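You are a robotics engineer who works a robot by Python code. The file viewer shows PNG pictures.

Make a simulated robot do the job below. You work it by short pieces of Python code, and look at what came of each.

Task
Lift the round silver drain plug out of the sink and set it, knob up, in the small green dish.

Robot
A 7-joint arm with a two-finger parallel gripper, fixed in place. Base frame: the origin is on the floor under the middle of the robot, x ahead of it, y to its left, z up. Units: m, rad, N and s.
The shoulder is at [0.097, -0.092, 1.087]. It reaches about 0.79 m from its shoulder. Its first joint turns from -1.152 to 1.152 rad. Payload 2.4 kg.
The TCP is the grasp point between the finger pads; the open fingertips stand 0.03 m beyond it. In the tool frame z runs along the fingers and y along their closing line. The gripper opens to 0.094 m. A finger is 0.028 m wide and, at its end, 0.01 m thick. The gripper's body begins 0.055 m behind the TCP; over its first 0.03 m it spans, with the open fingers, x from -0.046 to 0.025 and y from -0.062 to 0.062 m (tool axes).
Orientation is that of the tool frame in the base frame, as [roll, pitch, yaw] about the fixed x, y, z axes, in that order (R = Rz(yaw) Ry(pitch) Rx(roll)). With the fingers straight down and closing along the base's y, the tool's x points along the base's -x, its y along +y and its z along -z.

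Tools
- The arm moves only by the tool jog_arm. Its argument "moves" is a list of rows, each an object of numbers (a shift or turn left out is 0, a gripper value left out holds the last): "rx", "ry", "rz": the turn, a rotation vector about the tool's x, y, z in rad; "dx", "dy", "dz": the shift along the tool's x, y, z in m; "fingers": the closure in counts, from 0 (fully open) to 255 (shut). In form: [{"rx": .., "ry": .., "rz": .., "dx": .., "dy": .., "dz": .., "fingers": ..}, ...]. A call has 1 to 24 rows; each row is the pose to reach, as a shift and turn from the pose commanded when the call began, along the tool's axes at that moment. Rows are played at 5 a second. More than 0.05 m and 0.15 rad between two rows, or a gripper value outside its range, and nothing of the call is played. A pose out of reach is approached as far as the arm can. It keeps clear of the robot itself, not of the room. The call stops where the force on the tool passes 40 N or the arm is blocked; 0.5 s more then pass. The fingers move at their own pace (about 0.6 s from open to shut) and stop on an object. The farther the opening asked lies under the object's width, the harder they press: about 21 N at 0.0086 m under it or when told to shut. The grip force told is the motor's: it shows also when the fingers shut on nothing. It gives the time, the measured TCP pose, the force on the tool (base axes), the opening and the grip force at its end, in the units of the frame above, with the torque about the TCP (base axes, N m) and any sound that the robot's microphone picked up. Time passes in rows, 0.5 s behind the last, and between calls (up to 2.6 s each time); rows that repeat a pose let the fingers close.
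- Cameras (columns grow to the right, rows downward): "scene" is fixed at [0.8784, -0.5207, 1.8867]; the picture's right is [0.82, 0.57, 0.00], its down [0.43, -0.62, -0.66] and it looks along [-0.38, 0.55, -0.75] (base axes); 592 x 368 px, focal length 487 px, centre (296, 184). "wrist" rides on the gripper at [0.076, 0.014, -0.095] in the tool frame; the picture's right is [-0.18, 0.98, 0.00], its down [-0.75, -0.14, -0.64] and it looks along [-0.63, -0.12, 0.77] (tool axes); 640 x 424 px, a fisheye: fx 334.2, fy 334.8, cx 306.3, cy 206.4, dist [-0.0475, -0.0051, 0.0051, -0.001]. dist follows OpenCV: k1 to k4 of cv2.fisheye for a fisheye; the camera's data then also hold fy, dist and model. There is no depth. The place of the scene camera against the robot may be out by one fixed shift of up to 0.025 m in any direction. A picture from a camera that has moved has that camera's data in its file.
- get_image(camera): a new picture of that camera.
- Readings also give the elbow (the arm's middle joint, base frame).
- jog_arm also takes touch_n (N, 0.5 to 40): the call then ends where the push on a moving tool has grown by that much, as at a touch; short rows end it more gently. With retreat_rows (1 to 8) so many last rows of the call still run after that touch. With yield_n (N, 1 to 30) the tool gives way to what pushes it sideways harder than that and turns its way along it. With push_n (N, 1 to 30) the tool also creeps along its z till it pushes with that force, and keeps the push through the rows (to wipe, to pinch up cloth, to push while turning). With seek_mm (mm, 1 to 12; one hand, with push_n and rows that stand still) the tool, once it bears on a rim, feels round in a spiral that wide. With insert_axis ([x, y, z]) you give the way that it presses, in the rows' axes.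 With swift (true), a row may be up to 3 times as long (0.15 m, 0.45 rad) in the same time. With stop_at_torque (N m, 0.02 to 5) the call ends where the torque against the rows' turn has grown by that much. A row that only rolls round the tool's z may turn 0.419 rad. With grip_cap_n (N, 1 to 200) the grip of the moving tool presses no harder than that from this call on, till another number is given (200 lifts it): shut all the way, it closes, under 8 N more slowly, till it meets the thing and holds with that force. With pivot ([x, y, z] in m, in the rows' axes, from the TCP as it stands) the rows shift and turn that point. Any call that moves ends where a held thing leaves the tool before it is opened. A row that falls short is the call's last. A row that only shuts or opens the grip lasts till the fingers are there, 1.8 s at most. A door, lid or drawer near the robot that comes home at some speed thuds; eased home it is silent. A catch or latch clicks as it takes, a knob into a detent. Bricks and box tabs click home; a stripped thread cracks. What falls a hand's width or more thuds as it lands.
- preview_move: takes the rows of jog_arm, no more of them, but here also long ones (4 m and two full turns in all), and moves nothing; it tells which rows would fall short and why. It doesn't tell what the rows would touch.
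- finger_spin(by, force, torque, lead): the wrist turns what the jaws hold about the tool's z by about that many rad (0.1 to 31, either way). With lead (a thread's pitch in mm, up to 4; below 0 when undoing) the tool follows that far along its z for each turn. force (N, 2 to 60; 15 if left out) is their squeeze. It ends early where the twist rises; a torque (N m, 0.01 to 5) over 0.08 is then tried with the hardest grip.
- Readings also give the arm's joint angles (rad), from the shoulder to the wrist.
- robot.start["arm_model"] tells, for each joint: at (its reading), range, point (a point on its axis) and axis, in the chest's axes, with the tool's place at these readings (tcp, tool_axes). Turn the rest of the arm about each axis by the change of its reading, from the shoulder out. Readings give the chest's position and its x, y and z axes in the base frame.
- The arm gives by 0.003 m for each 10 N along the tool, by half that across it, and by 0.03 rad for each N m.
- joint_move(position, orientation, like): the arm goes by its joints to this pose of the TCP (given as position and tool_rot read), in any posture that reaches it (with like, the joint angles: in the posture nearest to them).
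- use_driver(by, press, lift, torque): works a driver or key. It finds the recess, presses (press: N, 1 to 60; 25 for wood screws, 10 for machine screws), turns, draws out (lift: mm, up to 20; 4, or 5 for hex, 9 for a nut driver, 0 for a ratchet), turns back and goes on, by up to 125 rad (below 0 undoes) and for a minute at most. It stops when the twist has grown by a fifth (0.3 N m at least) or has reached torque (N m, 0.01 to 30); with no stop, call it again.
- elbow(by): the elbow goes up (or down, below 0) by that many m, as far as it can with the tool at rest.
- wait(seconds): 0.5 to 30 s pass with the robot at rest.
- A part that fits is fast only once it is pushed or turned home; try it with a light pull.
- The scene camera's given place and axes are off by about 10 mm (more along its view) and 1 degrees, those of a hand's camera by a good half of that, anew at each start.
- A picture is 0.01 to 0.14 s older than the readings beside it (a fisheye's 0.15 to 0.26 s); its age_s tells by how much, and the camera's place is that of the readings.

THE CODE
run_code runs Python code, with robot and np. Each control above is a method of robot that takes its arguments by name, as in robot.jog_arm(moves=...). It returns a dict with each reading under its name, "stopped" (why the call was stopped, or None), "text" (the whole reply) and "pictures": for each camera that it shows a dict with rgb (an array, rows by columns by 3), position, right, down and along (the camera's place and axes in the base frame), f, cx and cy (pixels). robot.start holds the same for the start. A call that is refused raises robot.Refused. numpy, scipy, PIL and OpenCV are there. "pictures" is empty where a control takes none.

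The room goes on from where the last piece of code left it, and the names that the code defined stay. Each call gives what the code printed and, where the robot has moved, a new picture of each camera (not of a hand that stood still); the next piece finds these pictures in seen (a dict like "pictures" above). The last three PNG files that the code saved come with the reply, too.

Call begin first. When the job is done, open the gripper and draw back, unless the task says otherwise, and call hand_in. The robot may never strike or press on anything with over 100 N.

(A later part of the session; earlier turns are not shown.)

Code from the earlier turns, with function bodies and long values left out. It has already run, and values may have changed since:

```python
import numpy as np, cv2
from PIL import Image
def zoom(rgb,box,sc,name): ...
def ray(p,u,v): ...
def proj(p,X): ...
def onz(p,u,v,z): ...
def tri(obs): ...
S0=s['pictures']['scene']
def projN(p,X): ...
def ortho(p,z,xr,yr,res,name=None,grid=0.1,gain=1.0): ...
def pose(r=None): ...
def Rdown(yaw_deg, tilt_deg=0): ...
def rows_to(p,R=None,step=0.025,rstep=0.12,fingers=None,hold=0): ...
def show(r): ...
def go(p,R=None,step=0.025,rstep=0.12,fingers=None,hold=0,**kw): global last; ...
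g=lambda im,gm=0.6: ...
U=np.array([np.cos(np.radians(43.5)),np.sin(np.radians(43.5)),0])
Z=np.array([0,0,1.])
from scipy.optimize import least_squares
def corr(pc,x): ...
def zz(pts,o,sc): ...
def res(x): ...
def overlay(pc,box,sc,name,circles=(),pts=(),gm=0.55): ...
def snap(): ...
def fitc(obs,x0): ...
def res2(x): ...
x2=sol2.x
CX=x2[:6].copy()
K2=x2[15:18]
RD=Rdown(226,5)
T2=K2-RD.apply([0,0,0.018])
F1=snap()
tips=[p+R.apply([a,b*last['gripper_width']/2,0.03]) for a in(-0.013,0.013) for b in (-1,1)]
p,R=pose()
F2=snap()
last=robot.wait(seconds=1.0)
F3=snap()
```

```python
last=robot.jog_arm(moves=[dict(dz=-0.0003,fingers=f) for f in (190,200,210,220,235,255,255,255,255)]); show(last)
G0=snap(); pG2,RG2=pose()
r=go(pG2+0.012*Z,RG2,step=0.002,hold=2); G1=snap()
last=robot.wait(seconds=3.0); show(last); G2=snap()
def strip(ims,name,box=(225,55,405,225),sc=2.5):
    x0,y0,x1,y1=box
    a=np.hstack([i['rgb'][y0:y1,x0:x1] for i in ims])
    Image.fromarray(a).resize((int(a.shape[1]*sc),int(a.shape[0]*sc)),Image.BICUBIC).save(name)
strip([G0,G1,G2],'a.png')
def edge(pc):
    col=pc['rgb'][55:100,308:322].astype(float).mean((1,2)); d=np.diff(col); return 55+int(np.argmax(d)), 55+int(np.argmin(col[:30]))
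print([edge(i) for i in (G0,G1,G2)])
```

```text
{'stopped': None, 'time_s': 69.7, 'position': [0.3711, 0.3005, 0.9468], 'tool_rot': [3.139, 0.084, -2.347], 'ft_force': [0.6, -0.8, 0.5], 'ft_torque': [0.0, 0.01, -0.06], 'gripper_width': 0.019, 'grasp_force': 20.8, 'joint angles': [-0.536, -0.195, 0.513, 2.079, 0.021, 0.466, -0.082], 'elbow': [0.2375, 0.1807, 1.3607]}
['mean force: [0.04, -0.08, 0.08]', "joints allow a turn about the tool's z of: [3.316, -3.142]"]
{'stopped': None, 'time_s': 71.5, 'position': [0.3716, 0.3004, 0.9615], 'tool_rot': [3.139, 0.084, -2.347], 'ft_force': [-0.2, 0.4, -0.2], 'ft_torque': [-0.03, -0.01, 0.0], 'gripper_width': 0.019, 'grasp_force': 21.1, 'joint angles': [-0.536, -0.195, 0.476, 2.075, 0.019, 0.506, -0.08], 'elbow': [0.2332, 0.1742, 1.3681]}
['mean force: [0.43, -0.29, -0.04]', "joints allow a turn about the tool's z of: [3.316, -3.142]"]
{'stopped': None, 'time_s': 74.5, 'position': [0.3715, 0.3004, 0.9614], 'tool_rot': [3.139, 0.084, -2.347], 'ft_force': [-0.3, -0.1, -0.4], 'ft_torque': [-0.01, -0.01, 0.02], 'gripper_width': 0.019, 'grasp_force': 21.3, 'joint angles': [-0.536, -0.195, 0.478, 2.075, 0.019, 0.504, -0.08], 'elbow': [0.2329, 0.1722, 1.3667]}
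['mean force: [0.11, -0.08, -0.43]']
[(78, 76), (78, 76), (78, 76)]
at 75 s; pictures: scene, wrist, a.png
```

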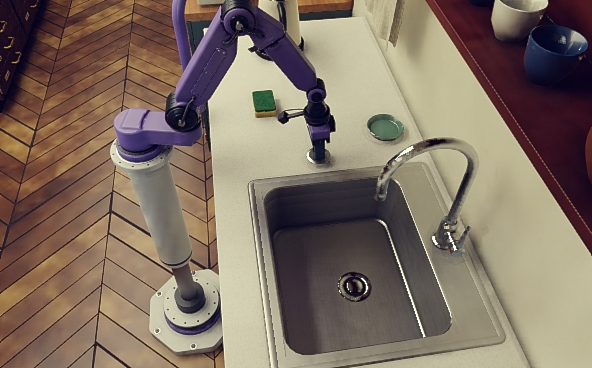

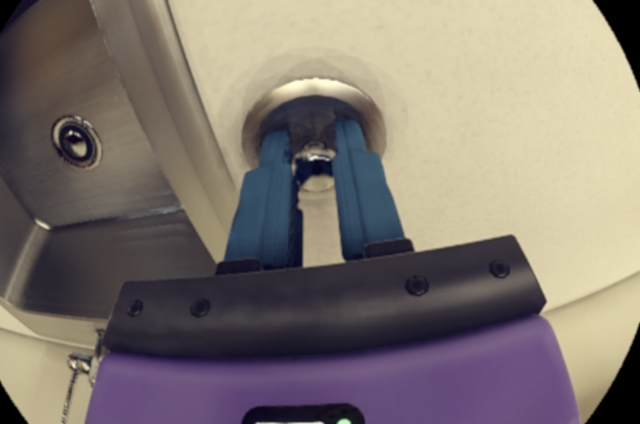

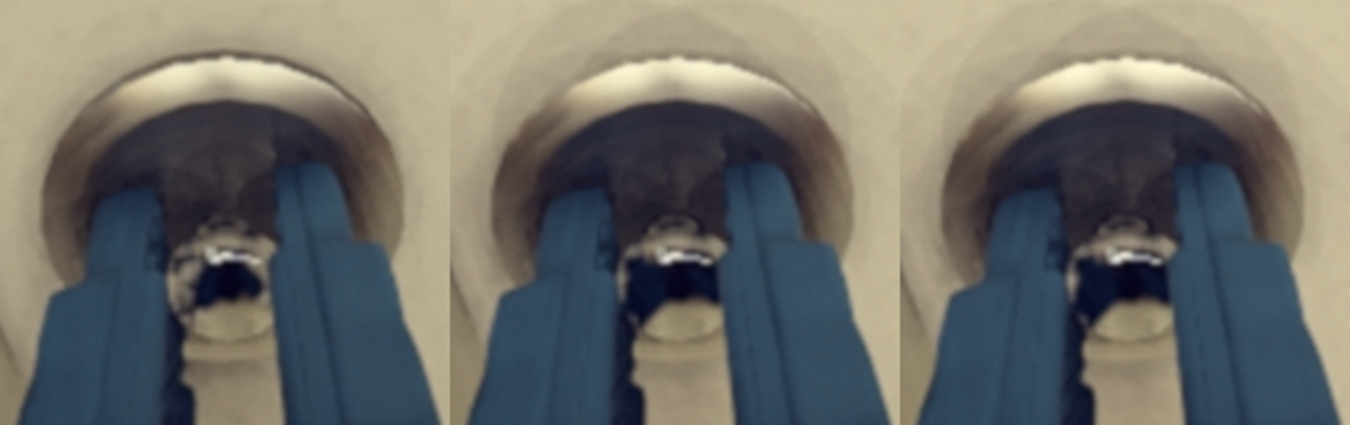

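```python
TD=np.array([0.4634,0.514,0.984])
dirn=TD-pG2; dirn[2]=0; dirn/=np.linalg.norm(dirn)
A=TD-dirn*0.125; A[2]=0.968
B=TD-dirn*0.10
def held(r): return r['stopped'] is None and r['gripper_width']>0.015
print(robot.preview_move(moves=rows_to(TD,RD,step=0.02))['text'])
r=go(A,RD,step=0.008); H=[snap()]
if held(r): r=go(B,RD,step=0.006); H.append(snap())
if held(r): r=go(TD,RD,step=0.007,hold=2); H.append(snap())
print([edge(i) for i in H]); strip(H,'a.png')
```

```text
every row is in reach
{'stopped': None, 'time_s': 77.8, 'position': [0.4136, 0.3996, 0.967], 'tool_rot': [3.14, 0.093, -2.336], 'ft_force': [-0.3, 0.7, -1.0], 'ft_torque': [0.02, 0.02, 0.0], 'gripper_width': 0.019, 'grasp_force': 21.1, 'joint angles': [-0.628, -0.183, 0.7, 1.609, 0.002, 0.74, 0.003], 'elbow': [0.252, 0.2293, 1.3259]}
["joints allow a turn about the tool's z of: [3.142, -3.142]"]
{'stopped': None, 'time_s': 79.3, 'position': [0.4228, 0.4216, 0.9856], 'tool_rot': [3.138, 0.081, -2.337], 'ft_force': [-0.5, 0.3, 0.4], 'ft_torque': [0.0, 0.02, 0.0], 'gripper_width': 0.019, 'grasp_force': 20.3, 'joint angles': [-0.649, -0.175, 0.738, 1.456, 0.002, 0.864, 0.016], 'elbow': [0.2527, 0.2401, 1.316]}
["joints allow a turn about the tool's z of: [3.142, -3.142]"]
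{'stopped': None, 'time_s': 82.8, 'position': [0.4636, 0.5138, 0.9819], 'tool_rot': [-3.138, 0.085, -2.337], 'ft_force': [-0.7, 0.2, -0.6], 'ft_torque': [0.01, 0.02, -0.03], 'gripper_width': 0.019, 'grasp_force': 20.7, 'joint angles': [-0.754, -0.105, 1.136, 0.681, -0.009, 1.239, 0.058], 'elbow': [0.278, 0.3015, 1.2203]}
['mean force: [0.35, 0.36, -0.45]', "joints allow a turn about the tool's z of: [2.967, -3.142]"]
[(78, 76), (78, 76), (77, 55)]
at 83 s; pictures: scene, wrist, a.png
```

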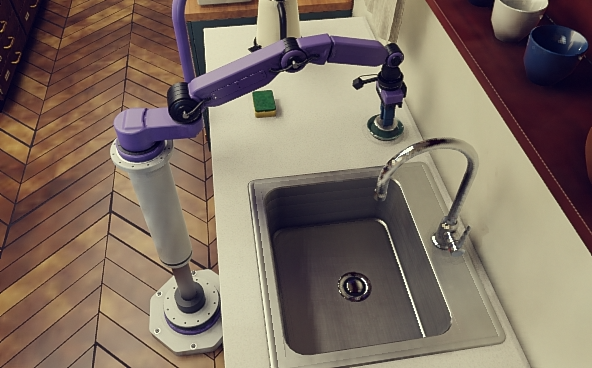

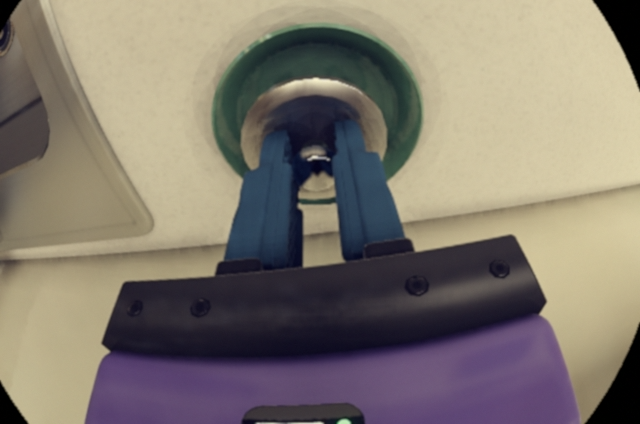

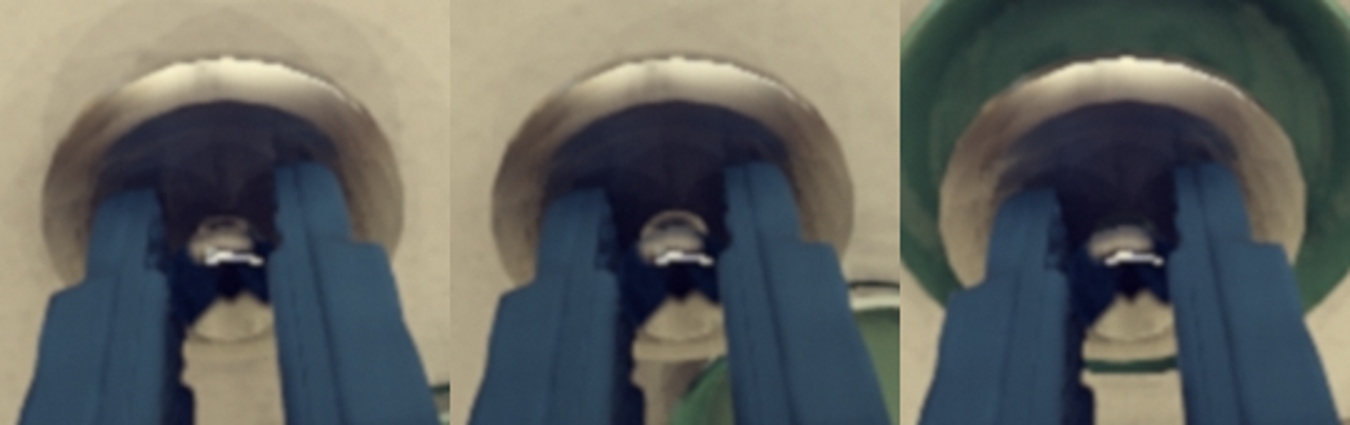

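```python
Hc=corr(H[-1],CX); p,R=pose()
rimp=[(212.5,112),(230,65),(270,34),(315,23),(365,34),(405,66),(423,115),(411,155),(318,203),(224,155)]
P=np.array([onz(Hc,u,v,0.9285) for u,v in rimp]); sD=least_squares(lambda x:np.hypot(P[:,0]-x[0],P[:,1]-x[1])-x[2],[0.46,0.51,0.05]); print('dish',sD.x,sD.fun)
zp=0.9096+p[2]-0.9468
P=np.array([onz(Hc,u,v,zp) for u,v in [(241,140),(256,102),(315,76.5),(370,98),(387,135),(384,157),(246,163)]]); sP=least_squares(lambda x:np.hypot(P[:,0]-x[0],P[:,1]-x[1])-x[2],[0.46,0.51,0.03]); print('plug',sP.x,sP.fun)
overlay(Hc,(195,5,445,225),4,'a.png',[((sD.x[0],sD.x[1],0.9285),sD.x[2]),((sP.x[0],sP.x[1],zp),sP.x[2])],gm=0.8)
```

```text
dish [0.4671 0.5174 0.0534] [ 0.0003  0.0003  0.0001  0.0003 -0.0005 -0.0007  0.0005  0.0006 -0.0004
 -0.0003]
plug [0.4689 0.5154 0.0341] [-0.0002 -0.0001  0.0002 -0.     -0.0002  0.0002  0.0002]
at 83 s; pictures: a.png
```

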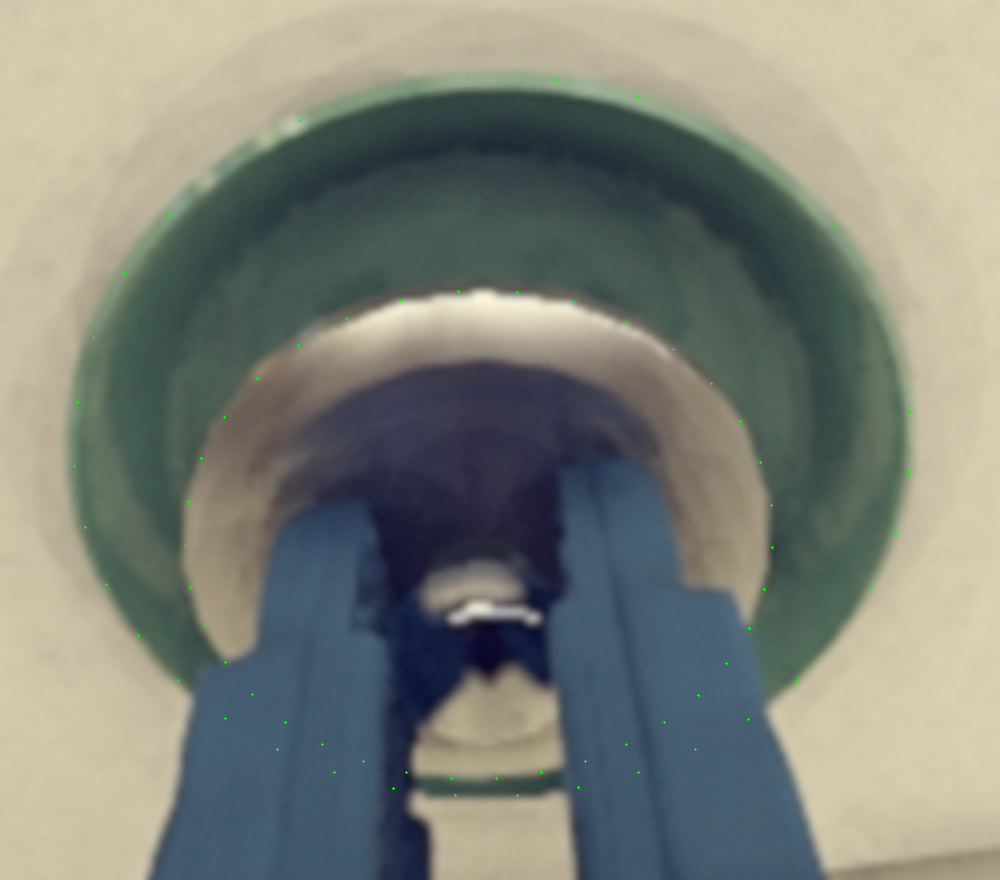

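```python
p,R=pose()
T=p+np.array([-0.0018,0.002,0])
r=go([T[0],T[1],0.966],RD,step=0.003,touch_n=3)
if r['stopped'] is None:
    r=go([T[0],T[1],0.945],RD,step=0.001,hold=1,touch_n=3)
```

```text
{'stopped': None, 'time_s': 84.6, 'position': [0.4627, 0.5164, 0.9667], 'tool_rot': [-3.135, 0.093, -2.344], 'ft_force': [0.7, -0.2, 0.1], 'ft_torque': [-0.05, -0.01, 0.02], 'gripper_width': 0.019, 'grasp_force': 21.3, 'joint angles': [-0.754, -0.112, 1.15, 0.71, -0.012, 1.189, 0.072], 'elbow': [0.2759, 0.3007, 1.2155]}
["joints allow a turn about the tool's z of: [2.967, -3.142]"]
{'stopped': "stopped in row 15: the force on the tool changed by as much as was asked; the commanded pose now lies on the row's line, as far along as the tool got", 'time_s': 88.0, 'position': [0.4618, 0.5158, 0.955], 'tool_rot': [3.139, 0.093, -2.339], 'ft_force': [-0.2, 0.5, 0.8], 'ft_torque': [-0.01, 0.03, -0.01], 'gripper_width': 0.019, 'grasp_force': 20.9, 'joint angles': [-0.749, -0.115, 1.162, 0.728, -0.003, 1.161, 0.061], 'elbow': [0.2769, 0.3015, 1.2093]}
["joints allow a turn about the tool's z of: [2.967, -3.142]", "stopped in row 15: the force on the tool changed by as much as was asked; the commanded pose now lies on the row's line, as far along as the tool got"]
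at 88 s; pictures: scene, wrist
```

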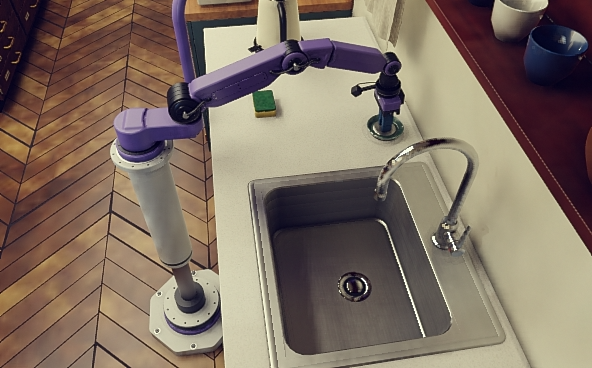

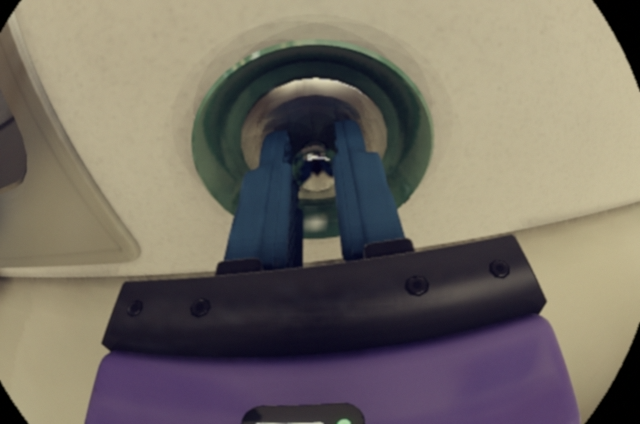

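```python
last=robot.jog_arm(moves=[dict(dz=0.0005*i) for i in range(1,9)]+[dict(dz=0.004)],touch_n=3); show(last)
if last['stopped'] and last['position'][2]>0.953:
    last=robot.jog_arm(moves=[dict(fingers=f) for f in (225,210,200,190,180,170,160,160,160,160)]); show(last)
    J0=snap(); p,R=pose()
    r=go(p+0.045*Z-0.004*U,RD,step=0.005,hold=1)
    strip([J0,snap()],'a.png',box=(180,10,450,250),sc=2.4)
```

```text
{'stopped': "stopped in row 6: the force on the tool changed by as much as was asked; the commanded pose now lies on the row's line, as far along as the tool got", 'time_s': 89.8, 'position': [0.4617, 0.5157, 0.955], 'tool_rot': [3.139, 0.093, -2.339], 'ft_force': [-0.1, -0.5, 0.8], 'ft_torque': [-0.05, 0.01, 0.0], 'gripper_width': 0.019, 'grasp_force': 21.1, 'joint angles': [-0.749, -0.115, 1.162, 0.728, -0.002, 1.161, 0.061], 'elbow': [0.2794, 0.3006, 1.2135]}
["joints allow a turn about the tool's z of: [2.967, -3.142]", "stopped in row 6: the force on the tool changed by as much as was asked; the commanded pose now lies on the row's line, as far along as the tool got"]
{'stopped': None, 'time_s': 92.3, 'position': [0.4616, 0.5158, 0.955], 'tool_rot': [3.139, 0.091, -2.339], 'ft_force': [0.5, 0.2, 0.0], 'ft_torque': [-0.01, -0.01, -0.02], 'gripper_width': 0.0357, 'grasp_force': 0.2, 'joint angles': [-0.749, -0.115, 1.162, 0.728, -0.002, 1.161, 0.061], 'elbow': [0.2786, 0.3017, 1.2099]}
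['mean force: [-0.15, 0.0, 0.14]', "joints allow a turn about the tool's z of: [2.967, -3.142]"]
{'stopped': None, 'time_s': 94.9, 'position': [0.4583, 0.5132, 1.001], 'tool_rot': [-3.14, 0.084, -2.34], 'ft_force': [0.9, -0.4, 0.0], 'ft_torque': [0.02, -0.03, 0.02], 'gripper_width': 0.0357, 'grasp_force': 0.0, 'joint angles': [-0.752, -0.113, 1.093, 0.703, -0.007, 1.264, 0.063], 'elbow': [0.2722, 0.2958, 1.2297]}
["joints allow a turn about the tool's z of: [2.967, -3.142]"]
at 95 s; pictures: scene, wrist, a.png
```

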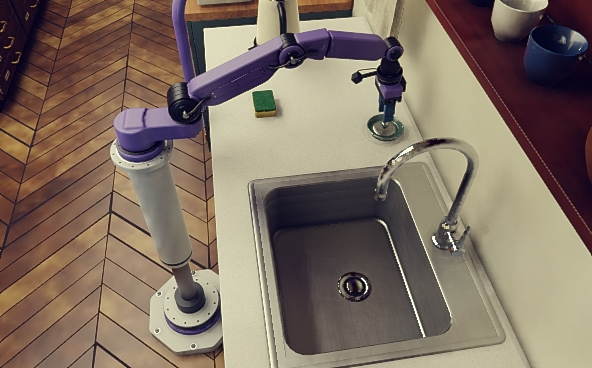

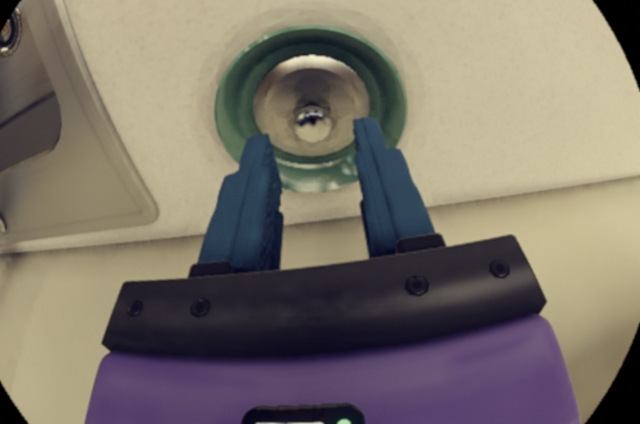

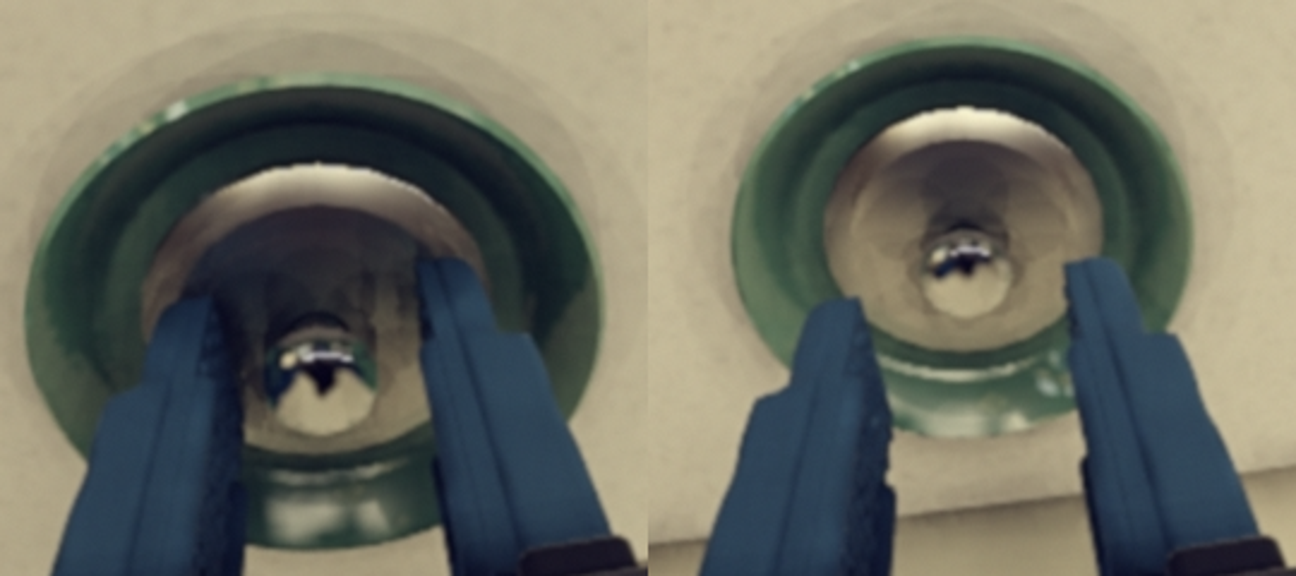

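```python
r=go([0.42,0.47,1.05],RD,step=0.015,fingers=0,hold=2); L1=snap()
r=go([0.34,0.26,1.13],RD,step=0.02,hold=1)
last=robot.wait(seconds=2.0)
SF=robot.get_image(camera='scene')['pictures']['scene']
zoom(L1['rgb'],(220,70,420,250),5,'a.png')
a=np.hstack([S0['rgb'][0:280,230:500],SF['rgb'][0:280,230:500]])
Image.fromarray(a).resize((1350,700),Image.BICUBIC).save('b.png')
```

```text
{'stopped': None, 'time_s': 96.6, 'position': [0.4201, 0.469, 1.0485], 'tool_rot': [-3.14, 0.092, -2.339], 'ft_force': [0.7, 0.0, -0.2], 'ft_torque': [-0.01, 0.01, 0.02], 'gripper_width': 0.0937, 'grasp_force': 0.0, 'joint angles': [-0.702, -0.18, 0.756, 1.168, -0.009, 1.126, 0.082], 'elbow': [0.2421, 0.255, 1.3151]}
['mean force: [-0.21, -0.25, 0.41]', "joints allow a turn about the tool's z of: [2.967, -3.142]"]
{'stopped': None, 'time_s': 99.4, 'position': [0.3406, 0.2607, 1.1313], 'tool_rot': [3.141, 0.085, -2.34], 'ft_force': [0.1, 0.1, -1.4], 'ft_torque': [-0.01, -0.02, 0.0], 'gripper_width': 0.0937, 'grasp_force': 0.0, 'joint angles': [-0.487, -0.236, -0.01, 1.991, 0.01, 1.073, -0.086], 'elbow': [0.1369, 0.0792, 1.4086]}
["joints allow a turn about the tool's z of: [3.316, -3.142]"]
at 101 s; pictures: scene, wrist, a.png, b.png
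```

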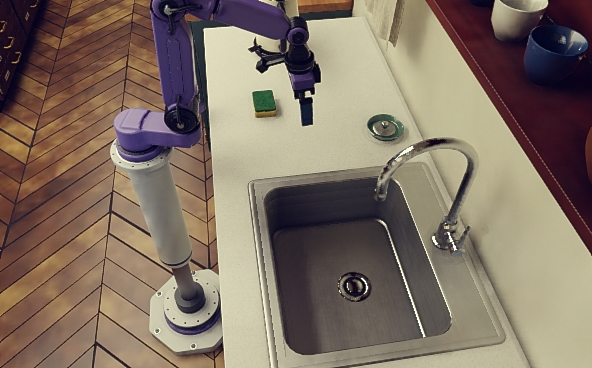

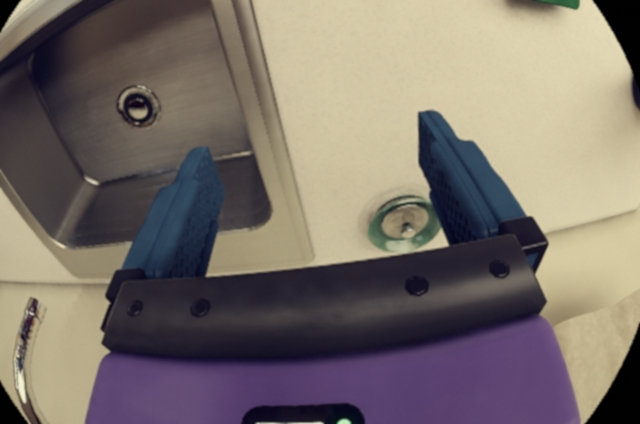

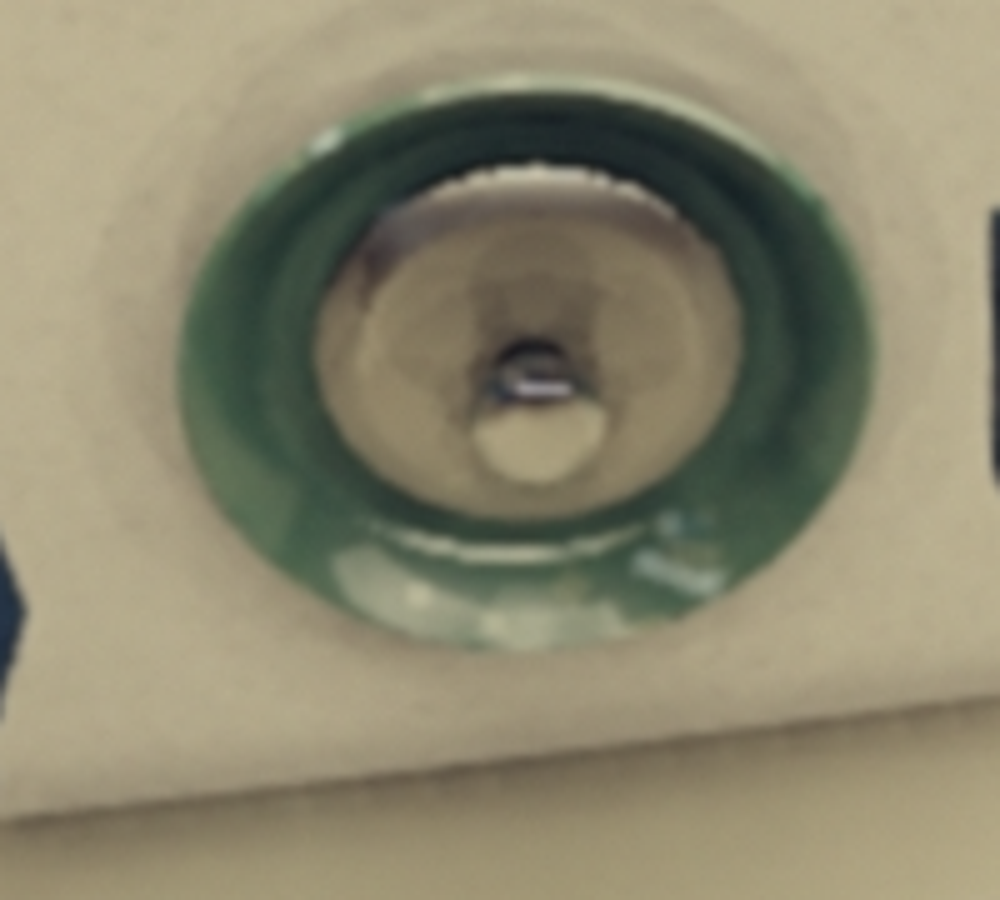

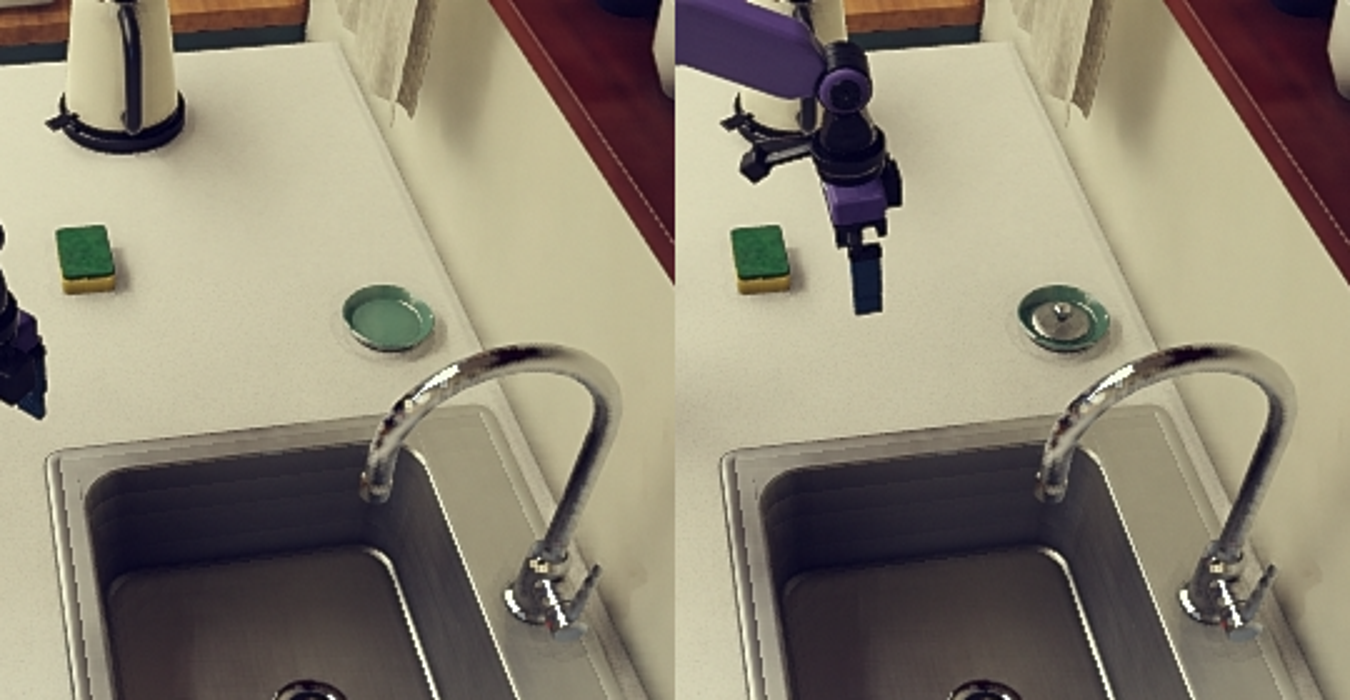

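Request:
hand_in()

```text
Handed in.
```

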